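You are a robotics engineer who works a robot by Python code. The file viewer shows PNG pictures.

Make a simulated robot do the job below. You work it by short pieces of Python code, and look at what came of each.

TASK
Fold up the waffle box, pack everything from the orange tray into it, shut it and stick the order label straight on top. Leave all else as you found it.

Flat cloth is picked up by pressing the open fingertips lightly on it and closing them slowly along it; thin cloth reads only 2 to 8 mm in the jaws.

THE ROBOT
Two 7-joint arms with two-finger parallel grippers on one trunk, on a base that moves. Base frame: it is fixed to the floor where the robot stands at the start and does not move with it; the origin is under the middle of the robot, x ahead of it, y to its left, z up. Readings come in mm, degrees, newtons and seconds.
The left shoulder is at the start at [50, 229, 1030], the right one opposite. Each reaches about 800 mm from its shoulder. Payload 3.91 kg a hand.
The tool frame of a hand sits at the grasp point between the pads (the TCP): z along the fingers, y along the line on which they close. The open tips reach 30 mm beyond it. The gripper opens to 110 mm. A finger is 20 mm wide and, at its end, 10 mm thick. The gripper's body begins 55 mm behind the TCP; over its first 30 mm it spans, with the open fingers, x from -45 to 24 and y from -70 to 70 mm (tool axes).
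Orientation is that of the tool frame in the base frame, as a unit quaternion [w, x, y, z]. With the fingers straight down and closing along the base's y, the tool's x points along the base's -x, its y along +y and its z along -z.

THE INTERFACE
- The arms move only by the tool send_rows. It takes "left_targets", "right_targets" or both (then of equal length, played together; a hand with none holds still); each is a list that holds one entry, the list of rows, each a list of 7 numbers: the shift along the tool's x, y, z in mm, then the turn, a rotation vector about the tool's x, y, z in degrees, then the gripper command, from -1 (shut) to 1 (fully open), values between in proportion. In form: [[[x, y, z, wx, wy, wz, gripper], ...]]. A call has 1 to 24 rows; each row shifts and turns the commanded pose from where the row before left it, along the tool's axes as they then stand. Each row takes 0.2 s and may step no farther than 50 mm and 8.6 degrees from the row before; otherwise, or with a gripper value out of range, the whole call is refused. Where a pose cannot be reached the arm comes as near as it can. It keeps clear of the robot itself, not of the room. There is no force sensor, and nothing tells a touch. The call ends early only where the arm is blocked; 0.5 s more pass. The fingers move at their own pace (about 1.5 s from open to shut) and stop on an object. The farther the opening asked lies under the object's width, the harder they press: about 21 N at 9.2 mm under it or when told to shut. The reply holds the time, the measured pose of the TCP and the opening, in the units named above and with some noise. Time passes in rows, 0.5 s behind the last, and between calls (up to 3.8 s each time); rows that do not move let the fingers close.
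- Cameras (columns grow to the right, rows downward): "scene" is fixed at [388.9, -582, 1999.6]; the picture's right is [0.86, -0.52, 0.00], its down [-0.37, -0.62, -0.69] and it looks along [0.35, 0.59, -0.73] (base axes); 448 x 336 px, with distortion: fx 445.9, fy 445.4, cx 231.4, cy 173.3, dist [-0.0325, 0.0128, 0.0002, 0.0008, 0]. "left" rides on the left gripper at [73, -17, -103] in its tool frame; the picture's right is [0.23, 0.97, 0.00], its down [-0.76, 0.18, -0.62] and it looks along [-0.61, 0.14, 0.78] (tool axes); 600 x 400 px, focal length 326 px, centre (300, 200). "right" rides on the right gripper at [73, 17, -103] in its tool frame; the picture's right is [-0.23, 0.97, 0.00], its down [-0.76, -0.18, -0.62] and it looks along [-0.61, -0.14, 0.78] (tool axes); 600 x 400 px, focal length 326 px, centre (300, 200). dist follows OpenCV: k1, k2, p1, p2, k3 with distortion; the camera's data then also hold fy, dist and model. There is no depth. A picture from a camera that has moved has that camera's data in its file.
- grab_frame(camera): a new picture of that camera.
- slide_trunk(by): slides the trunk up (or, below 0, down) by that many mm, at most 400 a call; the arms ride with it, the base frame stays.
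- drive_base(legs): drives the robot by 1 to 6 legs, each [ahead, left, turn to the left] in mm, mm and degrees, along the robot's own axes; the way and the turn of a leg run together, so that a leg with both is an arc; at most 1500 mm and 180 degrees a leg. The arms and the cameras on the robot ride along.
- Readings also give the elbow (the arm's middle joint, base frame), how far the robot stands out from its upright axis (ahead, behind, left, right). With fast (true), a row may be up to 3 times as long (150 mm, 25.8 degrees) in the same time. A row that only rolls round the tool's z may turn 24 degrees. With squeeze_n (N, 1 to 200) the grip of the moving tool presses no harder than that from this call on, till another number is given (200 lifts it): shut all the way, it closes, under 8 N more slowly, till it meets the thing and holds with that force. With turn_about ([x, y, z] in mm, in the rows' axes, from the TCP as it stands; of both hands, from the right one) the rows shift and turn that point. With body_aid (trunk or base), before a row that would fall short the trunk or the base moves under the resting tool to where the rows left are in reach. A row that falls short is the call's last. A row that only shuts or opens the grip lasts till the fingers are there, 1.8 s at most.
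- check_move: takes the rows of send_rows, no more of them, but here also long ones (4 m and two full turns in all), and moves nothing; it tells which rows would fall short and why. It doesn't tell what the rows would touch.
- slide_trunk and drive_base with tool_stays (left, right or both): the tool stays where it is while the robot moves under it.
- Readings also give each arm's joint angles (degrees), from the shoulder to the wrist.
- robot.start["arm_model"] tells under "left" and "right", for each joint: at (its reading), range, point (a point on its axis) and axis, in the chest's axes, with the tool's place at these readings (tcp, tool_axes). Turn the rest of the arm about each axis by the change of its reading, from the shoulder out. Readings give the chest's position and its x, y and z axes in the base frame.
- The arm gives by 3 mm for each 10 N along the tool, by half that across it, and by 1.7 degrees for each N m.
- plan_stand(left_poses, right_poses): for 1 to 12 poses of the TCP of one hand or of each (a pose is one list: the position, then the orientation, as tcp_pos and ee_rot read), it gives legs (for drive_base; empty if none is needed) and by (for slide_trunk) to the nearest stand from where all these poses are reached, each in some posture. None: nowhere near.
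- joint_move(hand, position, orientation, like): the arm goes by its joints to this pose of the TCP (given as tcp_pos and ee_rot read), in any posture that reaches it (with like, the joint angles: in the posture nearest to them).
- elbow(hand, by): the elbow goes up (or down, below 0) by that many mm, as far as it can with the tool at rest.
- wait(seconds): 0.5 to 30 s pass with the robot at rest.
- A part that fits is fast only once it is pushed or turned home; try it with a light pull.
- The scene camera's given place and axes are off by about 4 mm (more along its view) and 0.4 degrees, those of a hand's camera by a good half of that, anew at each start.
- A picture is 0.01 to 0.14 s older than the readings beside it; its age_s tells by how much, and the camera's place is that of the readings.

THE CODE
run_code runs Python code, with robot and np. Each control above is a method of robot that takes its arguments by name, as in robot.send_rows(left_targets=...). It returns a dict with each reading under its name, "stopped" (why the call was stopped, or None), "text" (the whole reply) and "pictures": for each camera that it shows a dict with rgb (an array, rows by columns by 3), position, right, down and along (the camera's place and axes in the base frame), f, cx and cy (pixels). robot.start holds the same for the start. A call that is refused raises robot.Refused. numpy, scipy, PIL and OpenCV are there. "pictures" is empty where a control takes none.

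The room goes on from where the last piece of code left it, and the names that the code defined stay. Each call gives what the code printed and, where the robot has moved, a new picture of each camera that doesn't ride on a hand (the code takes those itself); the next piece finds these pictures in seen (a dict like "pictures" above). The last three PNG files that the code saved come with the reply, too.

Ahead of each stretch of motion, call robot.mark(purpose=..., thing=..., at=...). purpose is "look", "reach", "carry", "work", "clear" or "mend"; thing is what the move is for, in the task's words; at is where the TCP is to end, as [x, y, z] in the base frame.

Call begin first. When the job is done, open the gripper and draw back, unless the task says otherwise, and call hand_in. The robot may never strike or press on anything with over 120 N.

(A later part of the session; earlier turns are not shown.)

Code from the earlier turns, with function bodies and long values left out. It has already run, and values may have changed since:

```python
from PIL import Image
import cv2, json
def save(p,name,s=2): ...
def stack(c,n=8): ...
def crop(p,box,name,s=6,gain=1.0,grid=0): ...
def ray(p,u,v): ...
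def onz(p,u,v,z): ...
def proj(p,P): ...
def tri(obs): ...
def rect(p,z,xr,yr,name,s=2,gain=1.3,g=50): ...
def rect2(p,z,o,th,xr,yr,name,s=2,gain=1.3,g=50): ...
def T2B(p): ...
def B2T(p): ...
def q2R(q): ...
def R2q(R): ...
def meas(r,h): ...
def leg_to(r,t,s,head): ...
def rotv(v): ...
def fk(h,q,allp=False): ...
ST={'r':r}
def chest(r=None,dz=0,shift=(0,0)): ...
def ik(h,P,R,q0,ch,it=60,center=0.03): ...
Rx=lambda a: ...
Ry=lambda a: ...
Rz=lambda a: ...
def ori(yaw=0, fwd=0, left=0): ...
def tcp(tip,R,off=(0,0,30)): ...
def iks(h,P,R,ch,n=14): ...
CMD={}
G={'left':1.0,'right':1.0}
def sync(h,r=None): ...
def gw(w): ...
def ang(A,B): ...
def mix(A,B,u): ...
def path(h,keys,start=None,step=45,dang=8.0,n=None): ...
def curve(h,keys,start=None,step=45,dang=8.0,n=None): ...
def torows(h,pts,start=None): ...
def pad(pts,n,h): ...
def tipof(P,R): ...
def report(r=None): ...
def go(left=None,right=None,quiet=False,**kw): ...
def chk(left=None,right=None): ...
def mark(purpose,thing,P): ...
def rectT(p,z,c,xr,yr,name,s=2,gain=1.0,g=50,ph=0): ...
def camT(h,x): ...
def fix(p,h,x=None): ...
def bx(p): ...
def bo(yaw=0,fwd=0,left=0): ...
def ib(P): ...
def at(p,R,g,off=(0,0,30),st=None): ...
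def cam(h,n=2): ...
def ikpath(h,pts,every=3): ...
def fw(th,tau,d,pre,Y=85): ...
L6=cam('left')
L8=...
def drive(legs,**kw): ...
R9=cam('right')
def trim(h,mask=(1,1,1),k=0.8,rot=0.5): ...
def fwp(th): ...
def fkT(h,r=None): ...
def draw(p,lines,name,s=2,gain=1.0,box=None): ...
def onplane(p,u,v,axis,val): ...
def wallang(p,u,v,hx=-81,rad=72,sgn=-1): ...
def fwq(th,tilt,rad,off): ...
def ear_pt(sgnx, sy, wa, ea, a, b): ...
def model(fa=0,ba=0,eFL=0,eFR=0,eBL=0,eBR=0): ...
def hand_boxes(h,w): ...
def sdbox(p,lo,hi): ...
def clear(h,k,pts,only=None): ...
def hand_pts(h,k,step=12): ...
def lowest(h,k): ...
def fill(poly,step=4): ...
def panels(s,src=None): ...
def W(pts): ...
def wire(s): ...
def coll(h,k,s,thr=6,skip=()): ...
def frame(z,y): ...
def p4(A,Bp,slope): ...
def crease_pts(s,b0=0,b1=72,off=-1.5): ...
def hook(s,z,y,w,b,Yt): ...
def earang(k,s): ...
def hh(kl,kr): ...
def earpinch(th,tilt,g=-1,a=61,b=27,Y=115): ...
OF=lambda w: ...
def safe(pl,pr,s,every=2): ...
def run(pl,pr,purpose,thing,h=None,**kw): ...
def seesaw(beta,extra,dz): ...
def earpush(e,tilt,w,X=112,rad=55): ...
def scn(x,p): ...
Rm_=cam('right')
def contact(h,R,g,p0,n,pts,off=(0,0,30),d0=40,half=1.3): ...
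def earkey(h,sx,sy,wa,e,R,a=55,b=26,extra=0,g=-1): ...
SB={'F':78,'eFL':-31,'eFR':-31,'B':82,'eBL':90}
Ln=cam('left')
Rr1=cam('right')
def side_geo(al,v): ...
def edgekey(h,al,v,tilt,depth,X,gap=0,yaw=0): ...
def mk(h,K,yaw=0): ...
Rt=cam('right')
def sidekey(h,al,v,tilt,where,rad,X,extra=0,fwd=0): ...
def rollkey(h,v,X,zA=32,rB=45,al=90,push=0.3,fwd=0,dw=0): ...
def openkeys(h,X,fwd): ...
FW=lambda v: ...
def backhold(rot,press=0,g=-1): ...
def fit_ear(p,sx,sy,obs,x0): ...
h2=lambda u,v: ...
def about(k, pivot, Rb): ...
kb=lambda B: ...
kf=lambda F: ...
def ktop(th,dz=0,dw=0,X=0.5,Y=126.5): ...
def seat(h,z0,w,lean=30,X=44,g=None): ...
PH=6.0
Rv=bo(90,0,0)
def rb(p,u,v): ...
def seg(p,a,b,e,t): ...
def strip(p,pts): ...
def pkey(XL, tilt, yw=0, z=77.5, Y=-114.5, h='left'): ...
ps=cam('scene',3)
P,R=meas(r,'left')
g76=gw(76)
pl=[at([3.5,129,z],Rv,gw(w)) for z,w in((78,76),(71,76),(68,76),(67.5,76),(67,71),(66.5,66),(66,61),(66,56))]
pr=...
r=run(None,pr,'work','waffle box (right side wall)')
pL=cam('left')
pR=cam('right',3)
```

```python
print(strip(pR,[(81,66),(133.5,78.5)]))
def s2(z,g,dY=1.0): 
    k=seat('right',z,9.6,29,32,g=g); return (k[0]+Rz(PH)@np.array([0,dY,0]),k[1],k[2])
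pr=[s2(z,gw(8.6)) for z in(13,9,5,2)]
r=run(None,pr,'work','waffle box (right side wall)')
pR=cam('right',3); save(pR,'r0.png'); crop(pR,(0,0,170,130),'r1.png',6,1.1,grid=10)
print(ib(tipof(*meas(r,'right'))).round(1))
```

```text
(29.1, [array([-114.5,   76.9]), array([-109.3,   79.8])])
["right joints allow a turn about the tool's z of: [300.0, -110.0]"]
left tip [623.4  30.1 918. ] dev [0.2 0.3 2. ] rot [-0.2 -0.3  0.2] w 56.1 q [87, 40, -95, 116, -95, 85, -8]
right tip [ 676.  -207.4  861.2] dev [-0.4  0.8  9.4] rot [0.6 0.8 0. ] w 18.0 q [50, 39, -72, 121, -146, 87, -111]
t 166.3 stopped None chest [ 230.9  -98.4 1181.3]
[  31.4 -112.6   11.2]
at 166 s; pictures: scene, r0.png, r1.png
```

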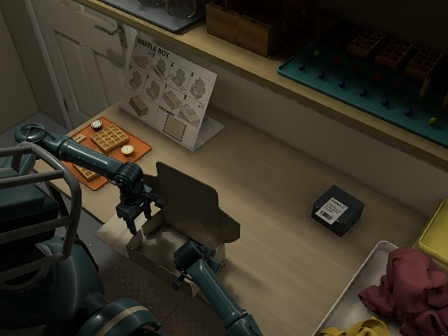

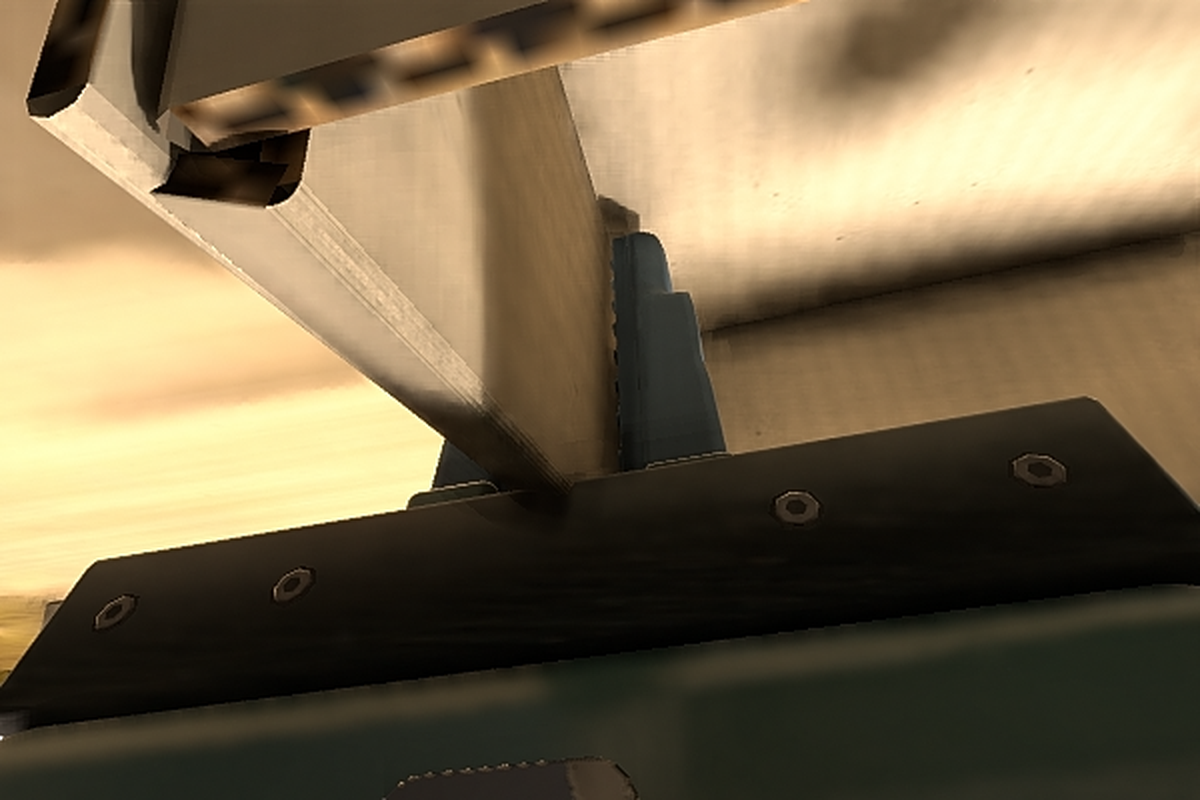

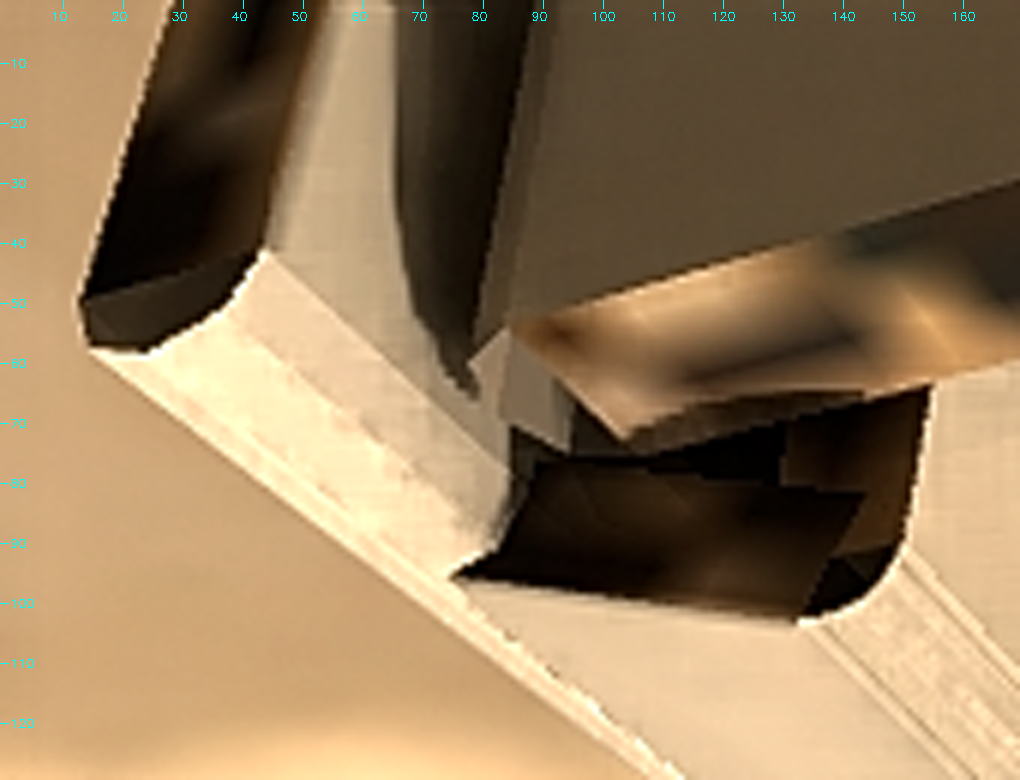

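```python
def s3(z,g,tilt,dY=1.0):
    k=s2(z,g,dY); return about(k,[0,-114,75-(11-z)],Rx(-tilt))
k=s3(3,-1,3); print(ib(tipof(k[0],k[1])).round(1))
pr=[s3(3,-1,0),s3(3,-1,0),s3(3,-1,1.5),s3(2,-1,3),s3(1,-1,3)]
r=run(None,pr,'work','waffle box (right side wall)')
pR=cam('right',3); save(pR,'r0.png'); crop(pR,(0,0,170,130),'r1.png',6,1.1,grid=10)
print(ib(tipof(*meas(r,'right'))).round(1)); print(r['text'][:200])
```

```text
[  32.  -117.     3.1]
["right joints allow a turn about the tool's z of: [300.0, -110.0]"]
left tip [623.4  30.2 918. ] dev [0.2 0.4 2. ] rot [-0.2 -0.3  0.2] w 56.1 q [87, 40, -95, 116, -95, 85, -8]
right tip [ 676.9 -209.4  861.9] dev [ 0.3  1.4 11.1] rot [2.2 1.1 0.2] w 8.8 q [51, 38, -72, 121, -147, 88, -112]
t 167.7 stopped None chest [ 231.1  -98.5 1181.4]
[  32.  -114.6   11.9]
time_s: 167.7
left_tcp_pos: [574.2, 244.2, 948.0]
left_ee_rot: [-0.001, 0.85, -0.526, 0.003]
left_width: 56.1
left_joint angles: [86.7, 39.8, -94.6, 115.6, -95.4, 84.9, -8.0]
left_elbow: [387.6, 478.1
at 168 s; pictures: scene, r0.png, r1.png
```

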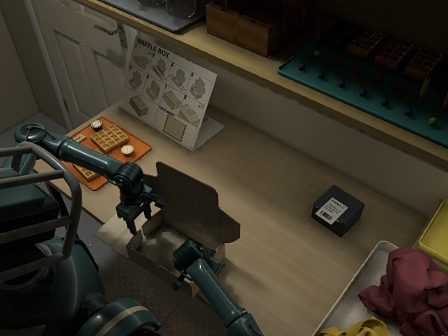

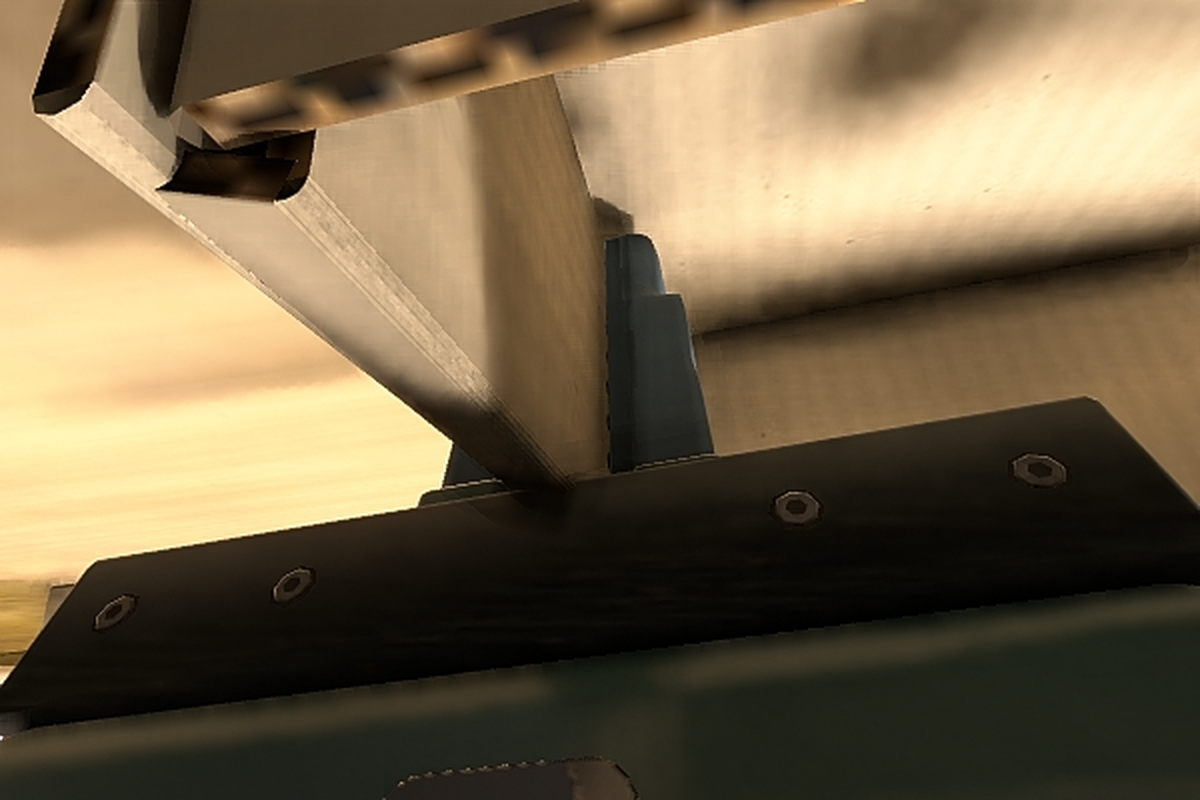

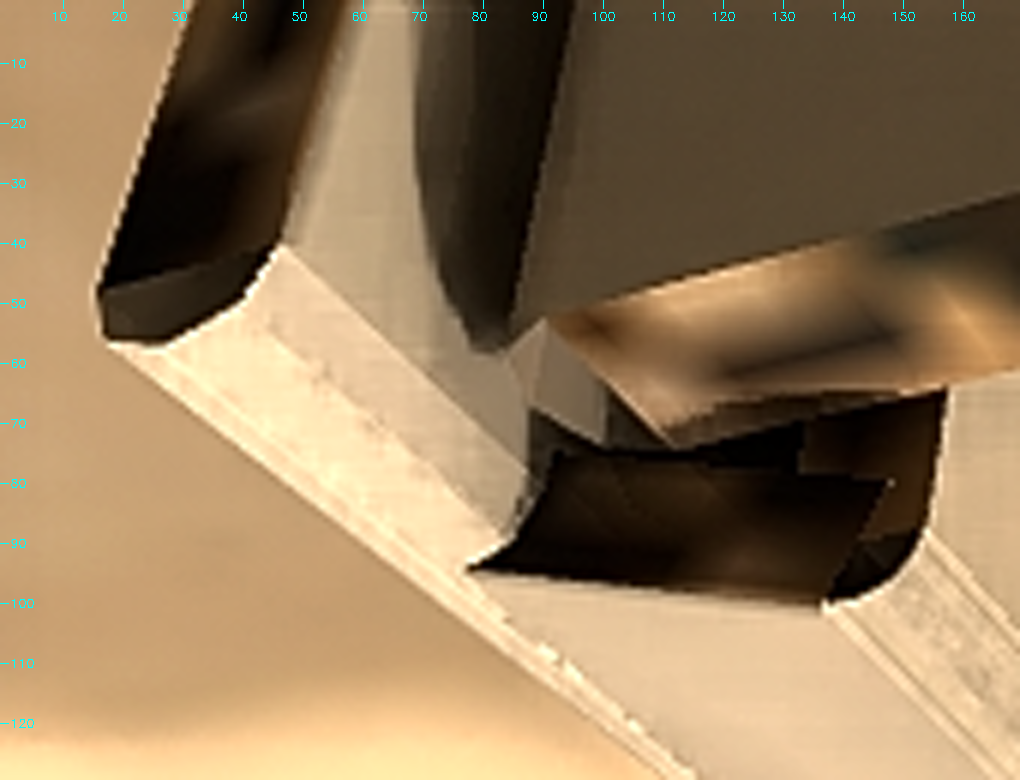

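```python
def seat2(h,zc,lean,tau,X0=32,dw=0,Yo=118.0,zg=None):
    # outer pad on the wall's top outer edge, palm edge (over that pad) at height zc, inner fingertip at the foot
    sy=1 if h=='left' else -1; R=bo(0,lean,sy*tau); t=np.radians(tau); l=np.radians(lean)
    L=85*np.cos(l)-14*np.sin(l); zg=zc if zg is None else zg
    Yr=Yo-(zg-73.5)*np.tan(t)                      # palm edge, over the outer pad
    w=(Yr+L*np.sin(t)-(Yo-8.5))/np.cos(t)
    Xc=X0-85*np.sin(l)-24*np.cos(l)
    return at([Xc,sy*Yr,zc],R,gw(w+dw),(24,sy*w/2,-55))
SB.update(F=91,B=90)
for a in((80,29,0),(80,33,7),(80,38,18),(77,38,18),(74.5,38,18),(74.5,40,22)):
    k=seat2('right',*a); print(a,ib(tipof(k[0],k[1])).round(1),round((k[2]+1)*55,1),coll('right',k,SB,thr=9),hh((*CMD['left'],G['left']),k))
q,e,m=ik('right',k[0],k[1],ST['r']['right_joint angles'],chest()); print(q.round(0),e,m.min())
```

```text
(80, 29, 0) [  32.  -113.8   17.3] 8.5 {'eFR': {'f+': 5.8, 'f-': 3.5}, 'eBR': {'f+': 5.5, 'f-': 3.0}, 'oR': {'f+': 8.5, 'f-': -0.0, 'body': 5.5}, 'iR': {'f+': 1.5, 'f-': 7.0, 'body': 5.5}} 85.5
(80, 33, 7) [  32.  -116.6   21.3] 15.6 {'eFR': {'f-': 5.1}, 'eBR': {'f+': 5.7, 'f-': 4.2}, 'oR': {'f+': 8.8, 'f-': -0.1, 'body': 5.6}, 'iR': {'f+': 1.9, 'f-': 6.8, 'body': 4.7}} 77.8
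(80, 38, 18) [  32.  -119.8   26.4] 25.7 {'eFR': {'f-': 7.6}, 'eBR': {'f+': 5.6, 'f-': 6.0}, 'oR': {'f+': 8.7, 'f-': -0.3, 'body': 5.9}, 'iR': {'f+': 2.0, 'f-': 6.3, 'body': 3.7}} 76.3
(77, 38, 18) [  32.  -120.3   23.2] 26.7 {'base': {'f+': 8.9}, 'F': {'wrist': 7.9}, 'eFR': {'f-': 7.0, 'body': 6.6}, 'eBR': {'f+': 5.6, 'f-': 6.2}, 'oR': {'f+': 8.7, 'f-': -0.3, 'body': 2.8}, 'iR': {'f+': 1.9, 'f-': 6.3, 'body': 0.6}} 77.4
(74.5, 38, 18) [  32.  -120.7   20.6] 27.6 {'base': {'f+': 6.3}, 'F': {'wrist': 5.7}, 'eFR': {'f-': 6.6, 'body': 4.0}, 'eBR': {'f+': 5.9, 'f-': 6.4}, 'oR': {'f+': 8.8, 'f-': -0.3, 'body': 0.4}, 'iR': {'f+': 2.1, 'f-': 6.3, 'body': -1.2}} 78.4
(74.5, 40, 22) [  32.  -121.7   22.5] 31.4 {'base': {'f+': 5.9}, 'F': {'wrist': 2.1}, 'eFR': {'f-': 6.8, 'body': 3.6}, 'eBR': {'f+': 5.8, 'f-': 7.2}, 'oR': {'f+': 8.7, 'f-': -0.4, 'body': 0.6}, 'iR': {'f+': 2.1, 'f-': 6.1, 'body': -1.7}} 78.7
[  93.   20. -126.  122. -143.   88.  -78.] 1.8606695790637795e-13 20.928381639550906
at 168 s; pictures: none, as the robot has not moved
```

```python
kk=seat2('right',75,38,18,dw=-4.5); gp=kk[2]
pr=[s3(8,-1,1.5),seat2('right',77,29,0,dw=3),seat2('right',79,32,6,dw=1),seat2('right',80,35,12,dw=1),seat2('right',80,38,18,dw=0)]
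pr+=[(*seat2('right',z,38,18,zg=75)[:2],gp) for z in(77,73,69,65.5)]
r=run(None,pr,'work','waffle box (right side wall)')
pR=cam('right',3); save(pR,'r0.png')
P,R=meas(r,'right'); print(ib(P+R@np.array([24,-r['right_width']/2,-55])).round(1),lowest('right',(P,R,gw(r['right_width']))))
```

```text
["right joints allow a turn about the tool's z of: [280.0, -110.0]"]
left tip [623.6  30.2 918.1] dev [0.4 0.3 2.1] rot [-0.  -0.3 -0. ] w 56.1 q [87, 40, -95, 116, -96, 85, -8]
right tip [ 677.7 -215.8  874.6] dev [ 0.4 -0.7 13.1] rot [ 0.6  0.3 -0.1] w 25.8 q [65, 33, -94, 122, -157, 98, -102]
t 169.8 stopped None chest [ 230.6  -98.1 1182.4]
[ -38.8 -117.7   78.5] {'f+': 11.9, 'f-': 22.6, 'body': 53.7, 'wrist': 82.9, 'cam': 50.9, 'brk': 88.0}
at 170 s; pictures: scene, r0.png
```

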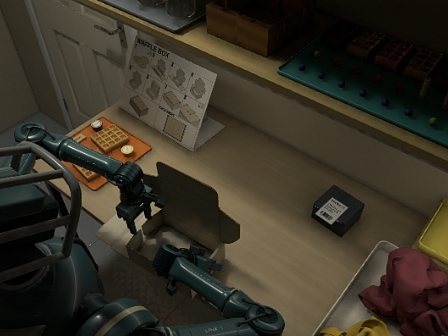

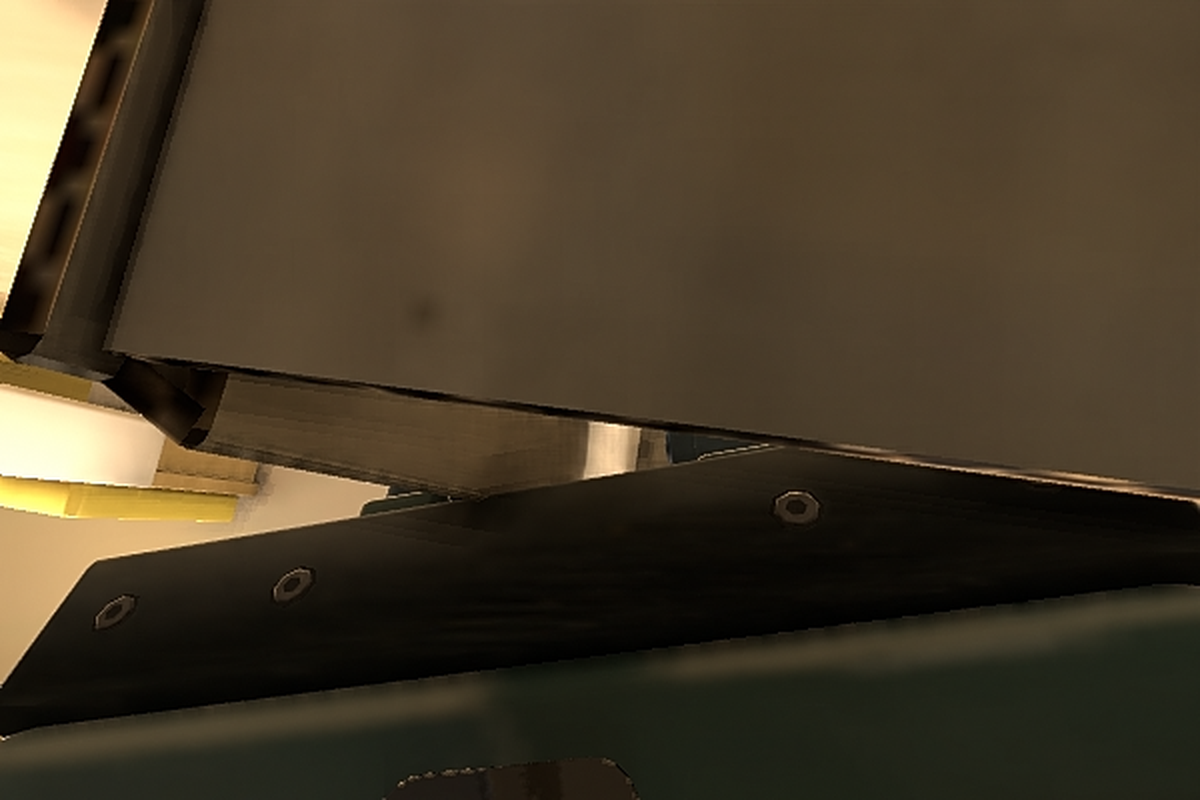

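```python
def strip2(p,pts,X=-73):
    q=[onplane(p,*uv,0,X)[1:] for uv in pts]; d=q[1]-q[0]; return round(float(np.degrees(np.arctan2(d[1],d[0]))),1),q
print(strip2(pR,[h2(105,383),h2(182,443)]))
k0=(*CMD['right'],gw(29.3)); piv=[-39,-111.5,76.4-13]
k1=about(k0,piv,Rx(-3.3)); k1=(k1[0]+[0,0,1.5],k1[1],k1[2])
r=run(None,[k1,k1,k1],'work','waffle box (right side wall)')
pR=cam('right',3); save(pR,'r0.png'); crop(pR,(0,140,170,260),'r1.png',6,1.6,grid=10)
P,R=meas(r,'right'); print(ib(P+R@np.array([24,-r['right_width']/2,-55])).round(1),lowest('right',(P,R,gw(r['right_width']))))
```

```text
(23.4, [array([-117.1,   73.7]), array([-111.1,   76.3])])
["right joints allow a turn about the tool's z of: [280.0, -110.0]"]
left tip [623.5  30.3 918.1] dev [0.3 0.4 2.1] rot [-0.  -0.3  0.1] w 56.1 q [86, 40, -95, 116, -96, 85, -8]
right tip [ 677.9 -216.8  872.7] dev [0.6 1.3 9.4] rot [0.4 1.3 0.4] w 30.0 q [67, 31, -97, 121, -155, 100, -103]
t 170.4 stopped None chest [ 231.2  -98.1 1183.8]
[ -37.8 -118.    78.4] {'f+': 8.2, 'f-': 22.5, 'body': 48.2, 'wrist': 79.0, 'cam': 49.0, 'brk': 85.7}
at 170 s; pictures: scene, r0.png, r1.png
```

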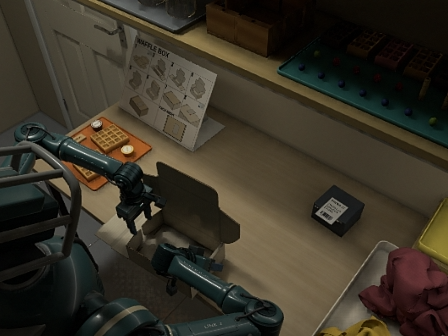

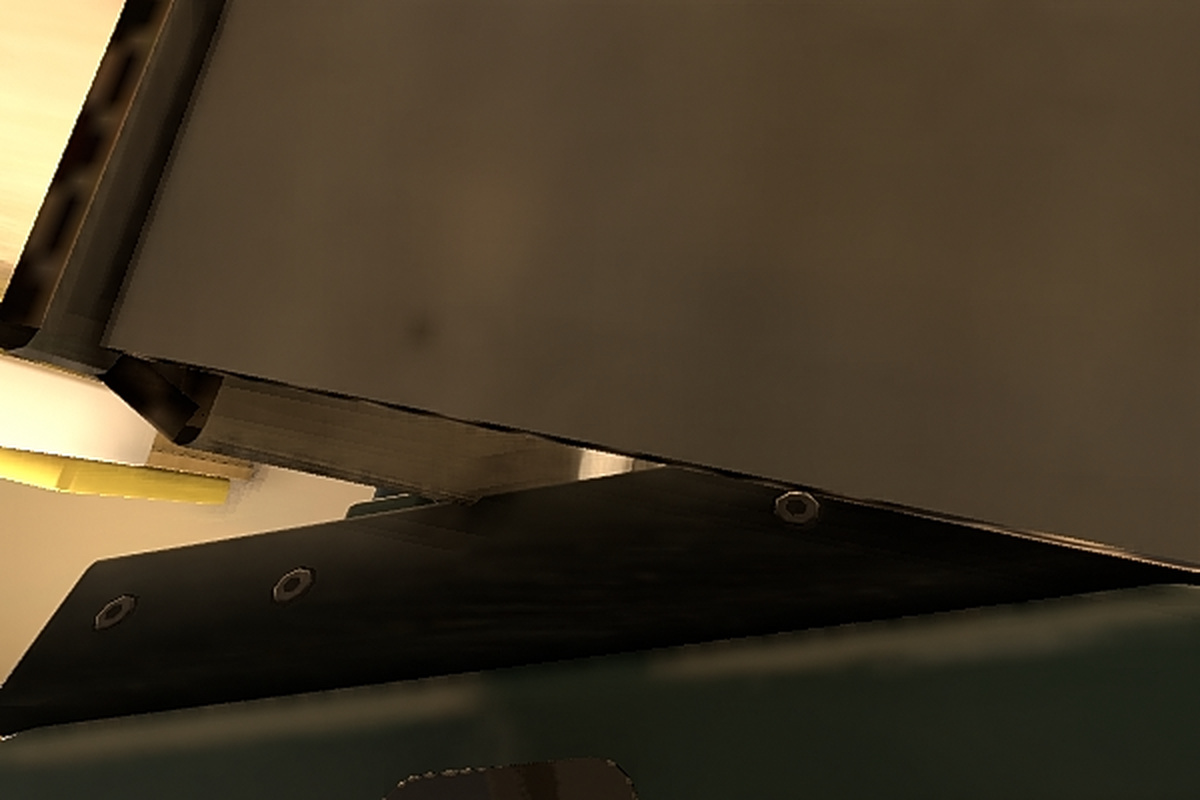

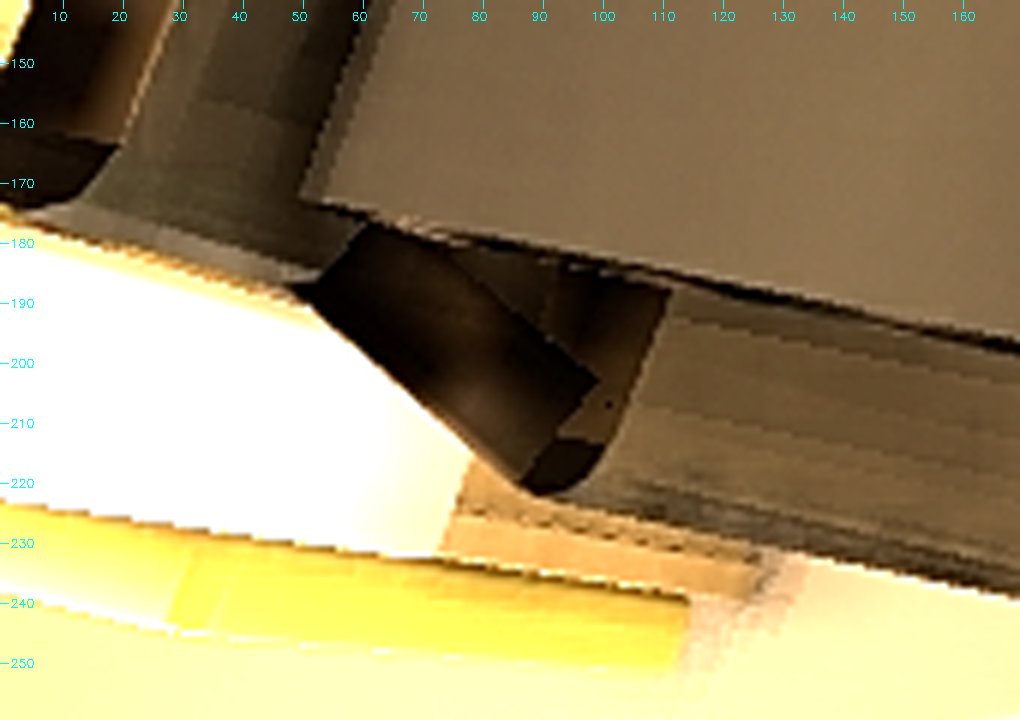

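```python
ims=[]
for n in ['L2','L3','L4','L5','L6','L7','L8','L9','R2','R3','R4','R5','R6','R7','R8','R9']:
    p=globals()[n]
    if isinstance(p,dict) and 'rgb' in p:
        a=cv2.resize(p['rgb'],(300,200),interpolation=cv2.INTER_AREA).copy(); cv2.putText(a,n,(5,190),0,0.7,(0,255,255),2); ims.append(a)
while len(ims)%4: ims.append(np.zeros_like(ims[0]))
Image.fromarray(np.vstack([np.hstack(ims[i:i+4]) for i in range(0,len(ims),4)])).save('m.png')
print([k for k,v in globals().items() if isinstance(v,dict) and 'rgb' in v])
```

```text
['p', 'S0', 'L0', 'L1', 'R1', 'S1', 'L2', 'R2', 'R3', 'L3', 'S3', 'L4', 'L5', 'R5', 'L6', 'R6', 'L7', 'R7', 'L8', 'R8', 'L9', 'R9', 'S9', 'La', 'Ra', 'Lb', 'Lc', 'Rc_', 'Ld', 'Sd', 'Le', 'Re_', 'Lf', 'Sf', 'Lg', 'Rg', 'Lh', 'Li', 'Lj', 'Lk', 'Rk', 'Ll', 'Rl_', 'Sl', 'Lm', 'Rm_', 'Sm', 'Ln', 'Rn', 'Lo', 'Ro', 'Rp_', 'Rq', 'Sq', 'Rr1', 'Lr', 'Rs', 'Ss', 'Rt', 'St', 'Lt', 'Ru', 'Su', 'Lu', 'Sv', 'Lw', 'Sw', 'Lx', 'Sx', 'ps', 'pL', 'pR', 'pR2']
at 170 s; pictures: m.png
```

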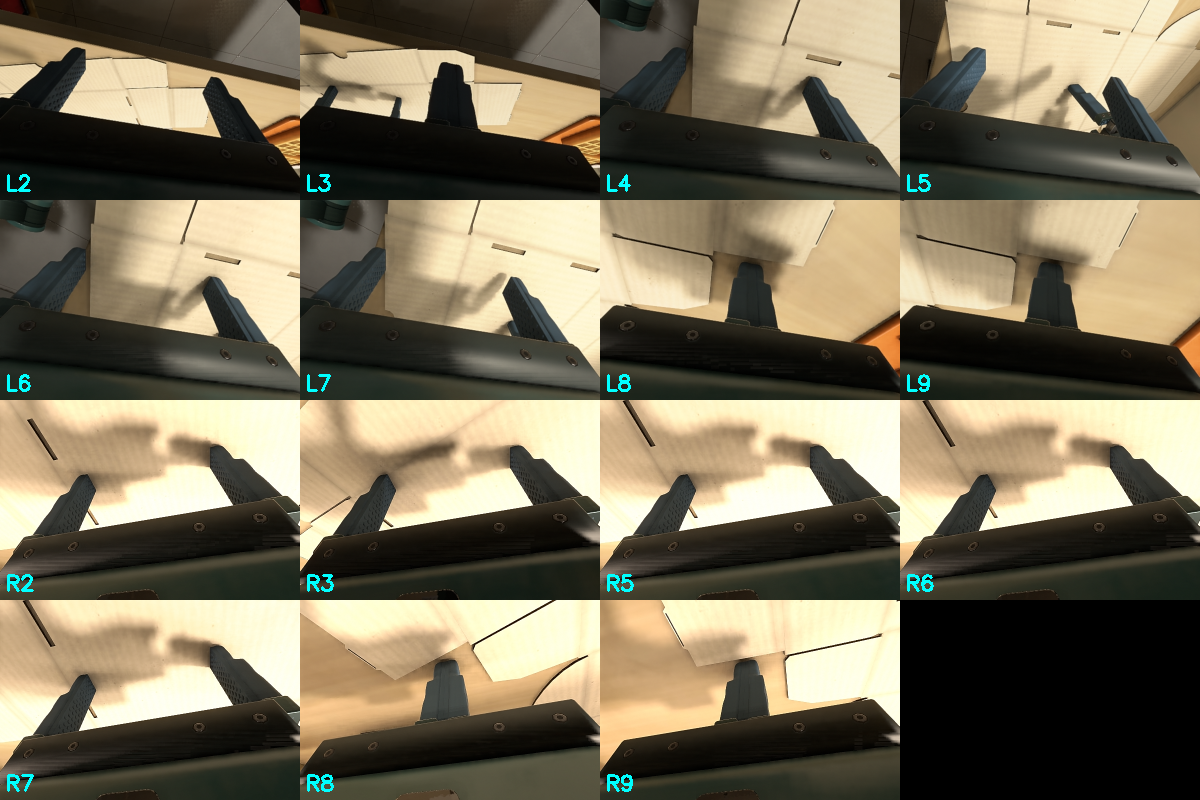

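```python
ims=[]
names=['La','Ra','Lb','Lc','Rc_','Ld','Le','Re_','Lf','Lg','Rg','Lh','Li','Lj','Lk','Rk','Ll','Rl_','Lm','Rm_','Ln','Rn','Lo','Ro','Rp_','Rq','Rr1','Lr','Rs','Rt','Lt','Ru','Lu','Lw','Lx']
for n in names:
    p=globals()[n]; a=cv2.resize(p['rgb'][:280],(240,112),interpolation=cv2.INTER_AREA).copy(); cv2.putText(a,n,(5,105),0,0.6,(0,255,255),2); ims.append(a)
while len(ims)%5: ims.append(np.zeros_like(ims[0]))
Image.fromarray(np.vstack([np.hstack(ims[i:i+5]) for i in range(0,len(ims),5)])).save('m.png')
crop(L8,(200,0,500,170),'c.png',4,1.0); crop(R9,(100,0,400,170),'c2.png',4,0.9)
```

```text
at 170 s; pictures: m.png, c.png, c2.png
```

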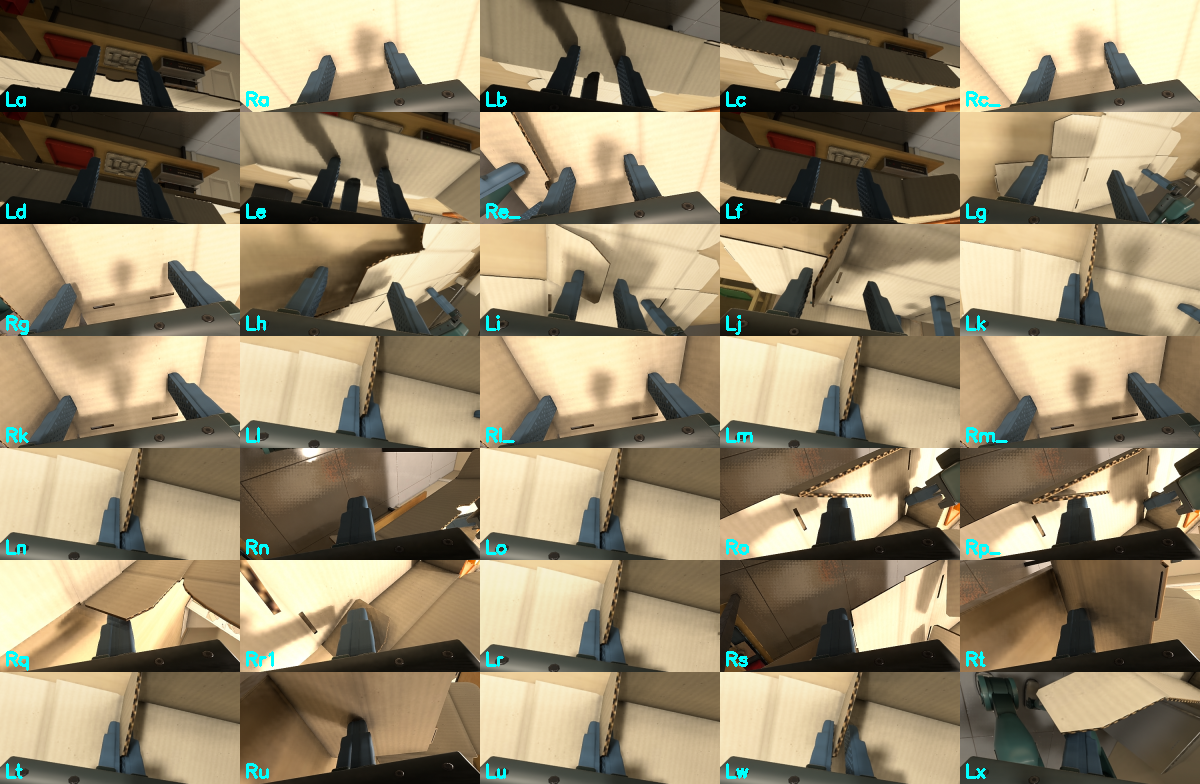

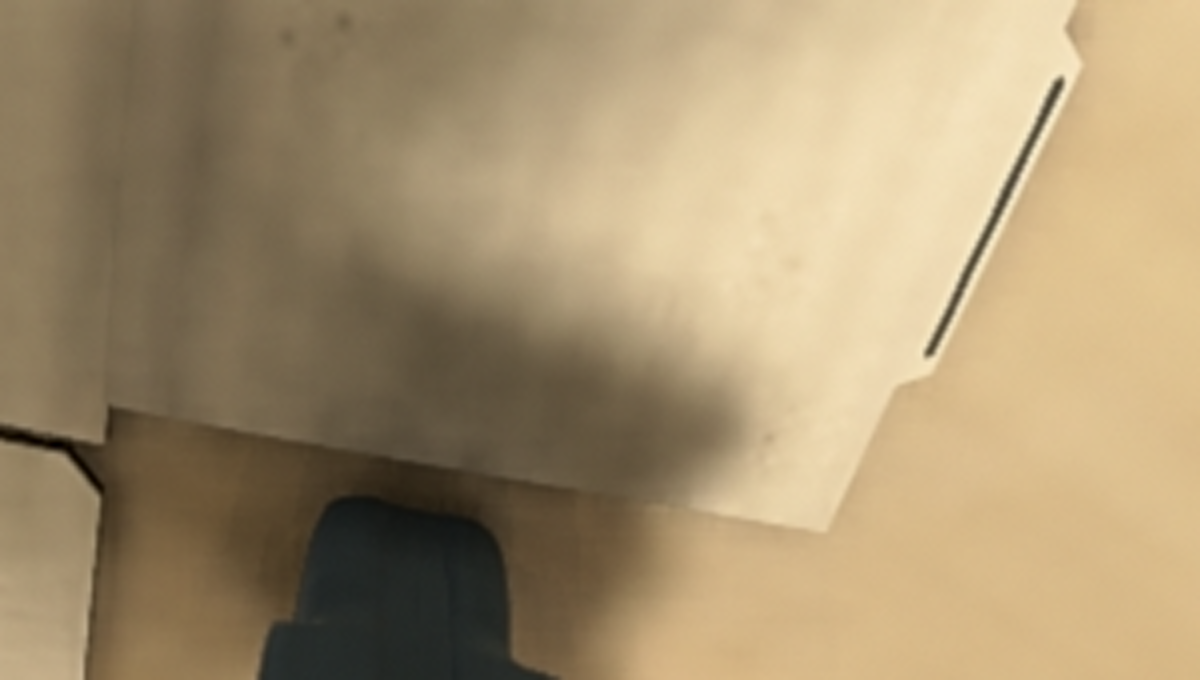

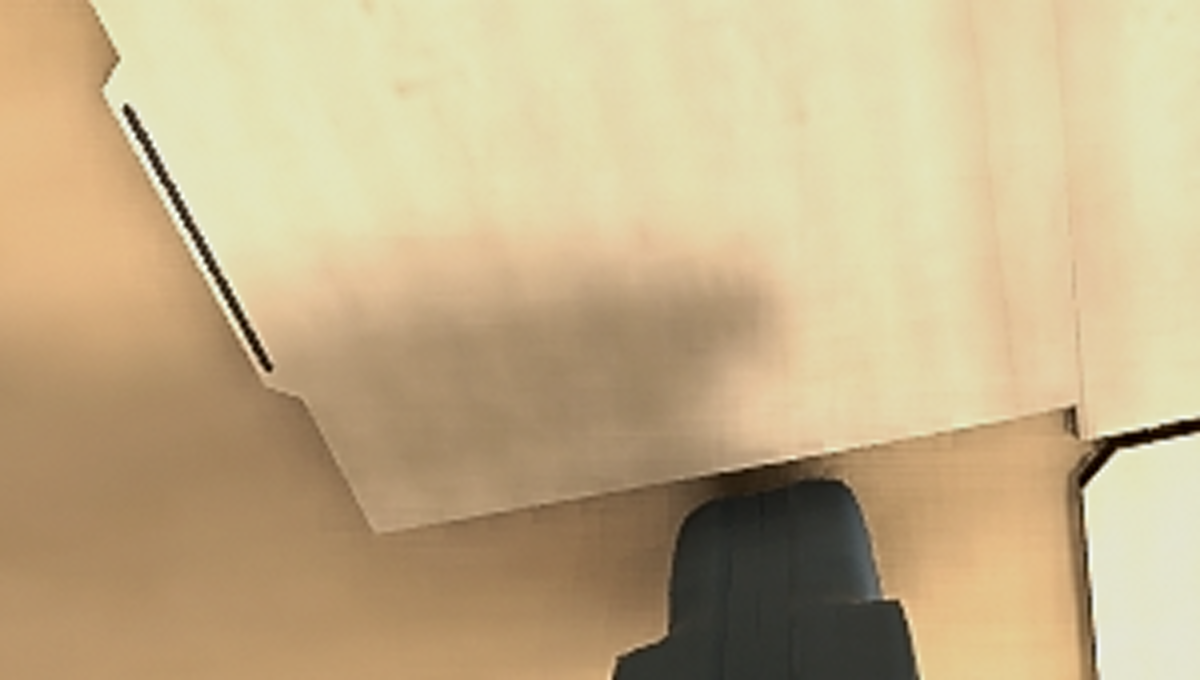

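```python
def cz(p,uv,box,s,z=852.8): return B2T(onz(p,box[0]+(uv[0]+.5)/s-.5,box[1]+(uv[1]+.5)/s-.5,z))[:2]
for p,h,box,pts in((L8,'left',(200,0),dict(H1=(108,405),corner=(828,531),r0=(897,386),r1=(1065,28),t0=(933,372),t1=(1083,66),s0=(930,355),s1=(1060,80),H2=(172,416))),
                 (R9,'right',(100,0),dict(H1=(1077,404),corner=(378,532),r0=(301,397),r1=(119,58),t0=(266,386),t1=(103,92),s0=(269,370),s1=(127,106),H2=(1010,417)))):
    q={k:cz(p,v,box,4) for k,v in pts.items()}; e=q['r1']-q['corner']; e/=np.linalg.norm(e); n=np.array([e[1],-e[0]]); n*=np.sign(n@(q['corner']-q['H1']))
    print({k:(round(float((v-q['H1'])@n),1),round(float((v-q['H1'])@e),1)) for k,v in q.items()})
crop(Ln,(60,0,400,280),'c.png',4,1.0,grid=20); crop(Rt,(380,0,520,200),'c2.png',5,1.6)
```

```text
{'H1': (0.0, 0.0), 'corner': (75.7, 3.0), 'r0': (75.7, 19.1), 'r1': (75.7, 50.5), 't0': (78.6, 21.1), 't1': (78.7, 48.3), 's0': (77.5, 22.6), 's1': (77.3, 46.9), 'H2': (6.4, 0.3)}
{'H1': (0.0, 0.0), 'corner': (75.9, 3.7), 'r0': (76.2, 20.1), 'r1': (75.9, 51.7), 't0': (79.0, 22.0), 't1': (78.8, 49.7), 's0': (77.9, 23.5), 's1': (77.4, 48.2), 'H2': (6.9, 0.3)}
at 170 s; pictures: c.png, c2.png
```

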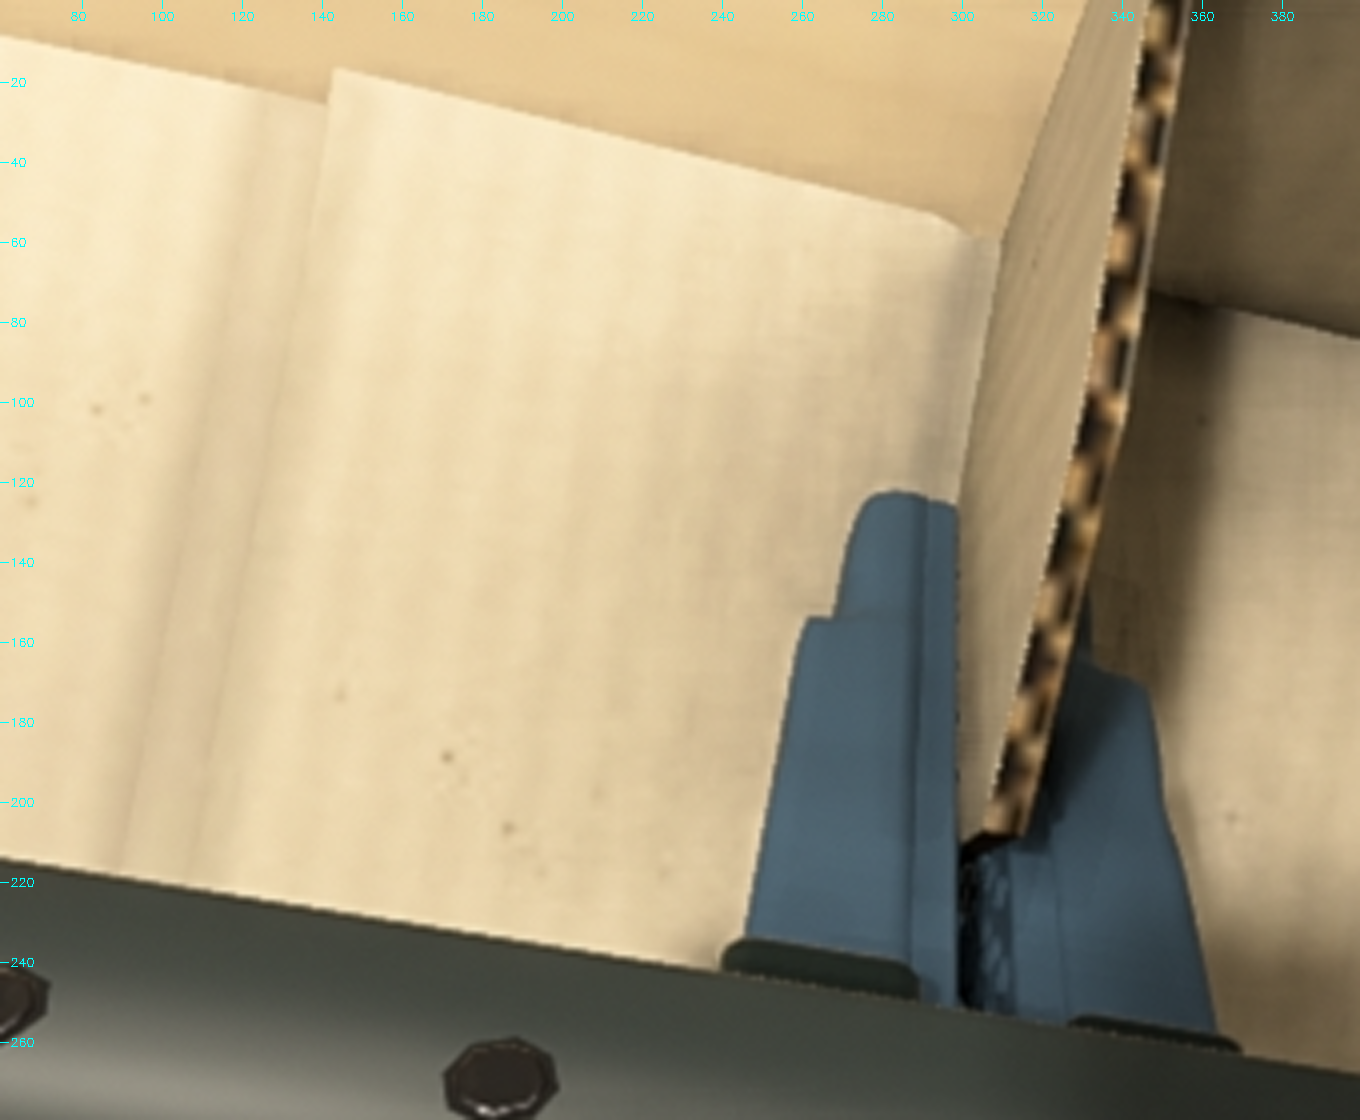

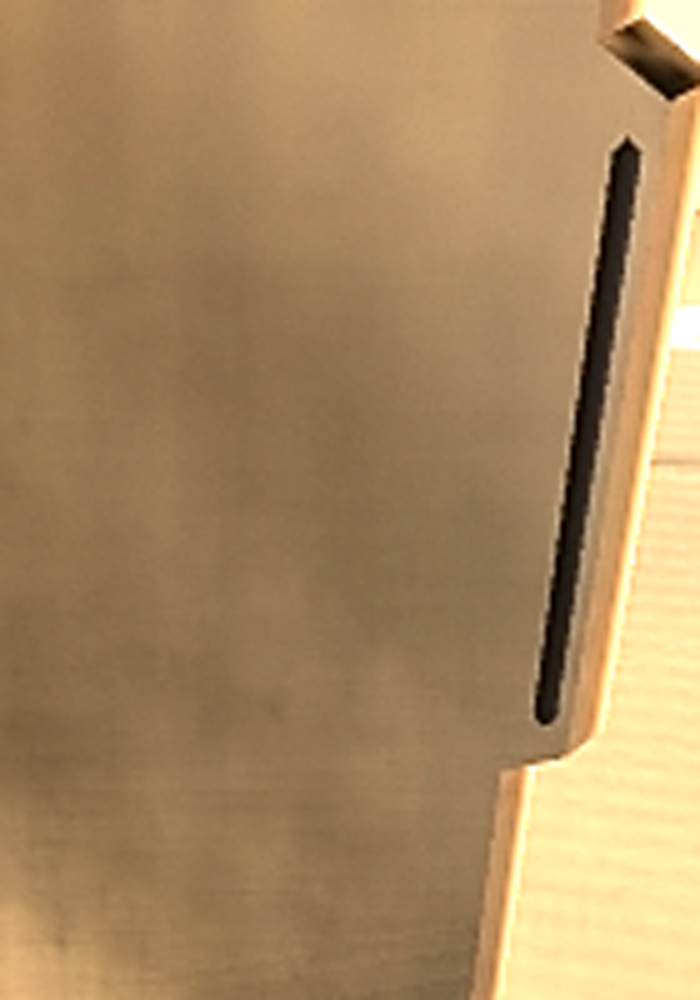

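```python
box=(60,0)
pts=dict(H1=(333,67),H1b=(190,885),H2=(258,92),H2b=(122,875),c0=(935,212),c1=(965,235),band=(950,380),earfoot=(980,380))
q={k:cz(Ln,v,box,4) for k,v in pts.items()}; e=q['H1b']-q['H1']; e/=np.linalg.norm(e); n=np.array([e[1],-e[0]]); n*=np.sign(n@(q['c0']-q['H1']))
print({k:(round(float((v-q['H1'])@n),1),round(float((v-q['H1'])@e),1)) for k,v in q.items()})
crop(Rm_,(120,130,480,260),'c.png',4,1.0,grid=20); crop(L6,(280,0,600,200),'c2.png',4,1.0,grid=20); crop(Rr1,(0,0,300,220),'c3.png',4,0.9,grid=20)
```

```text
{'H1': (0.0, 0.0), 'H1b': (-0.0, 89.5), 'H2': (-7.0, 4.5), 'H2b': (-6.8, 89.5), 'c0': (66.5, 0.5), 'c1': (70.3, 2.3), 'band': (71.4, 19.2), 'earfoot': (74.8, 18.4)}
at 170 s; pictures: c.png, c2.png, c3.png
```

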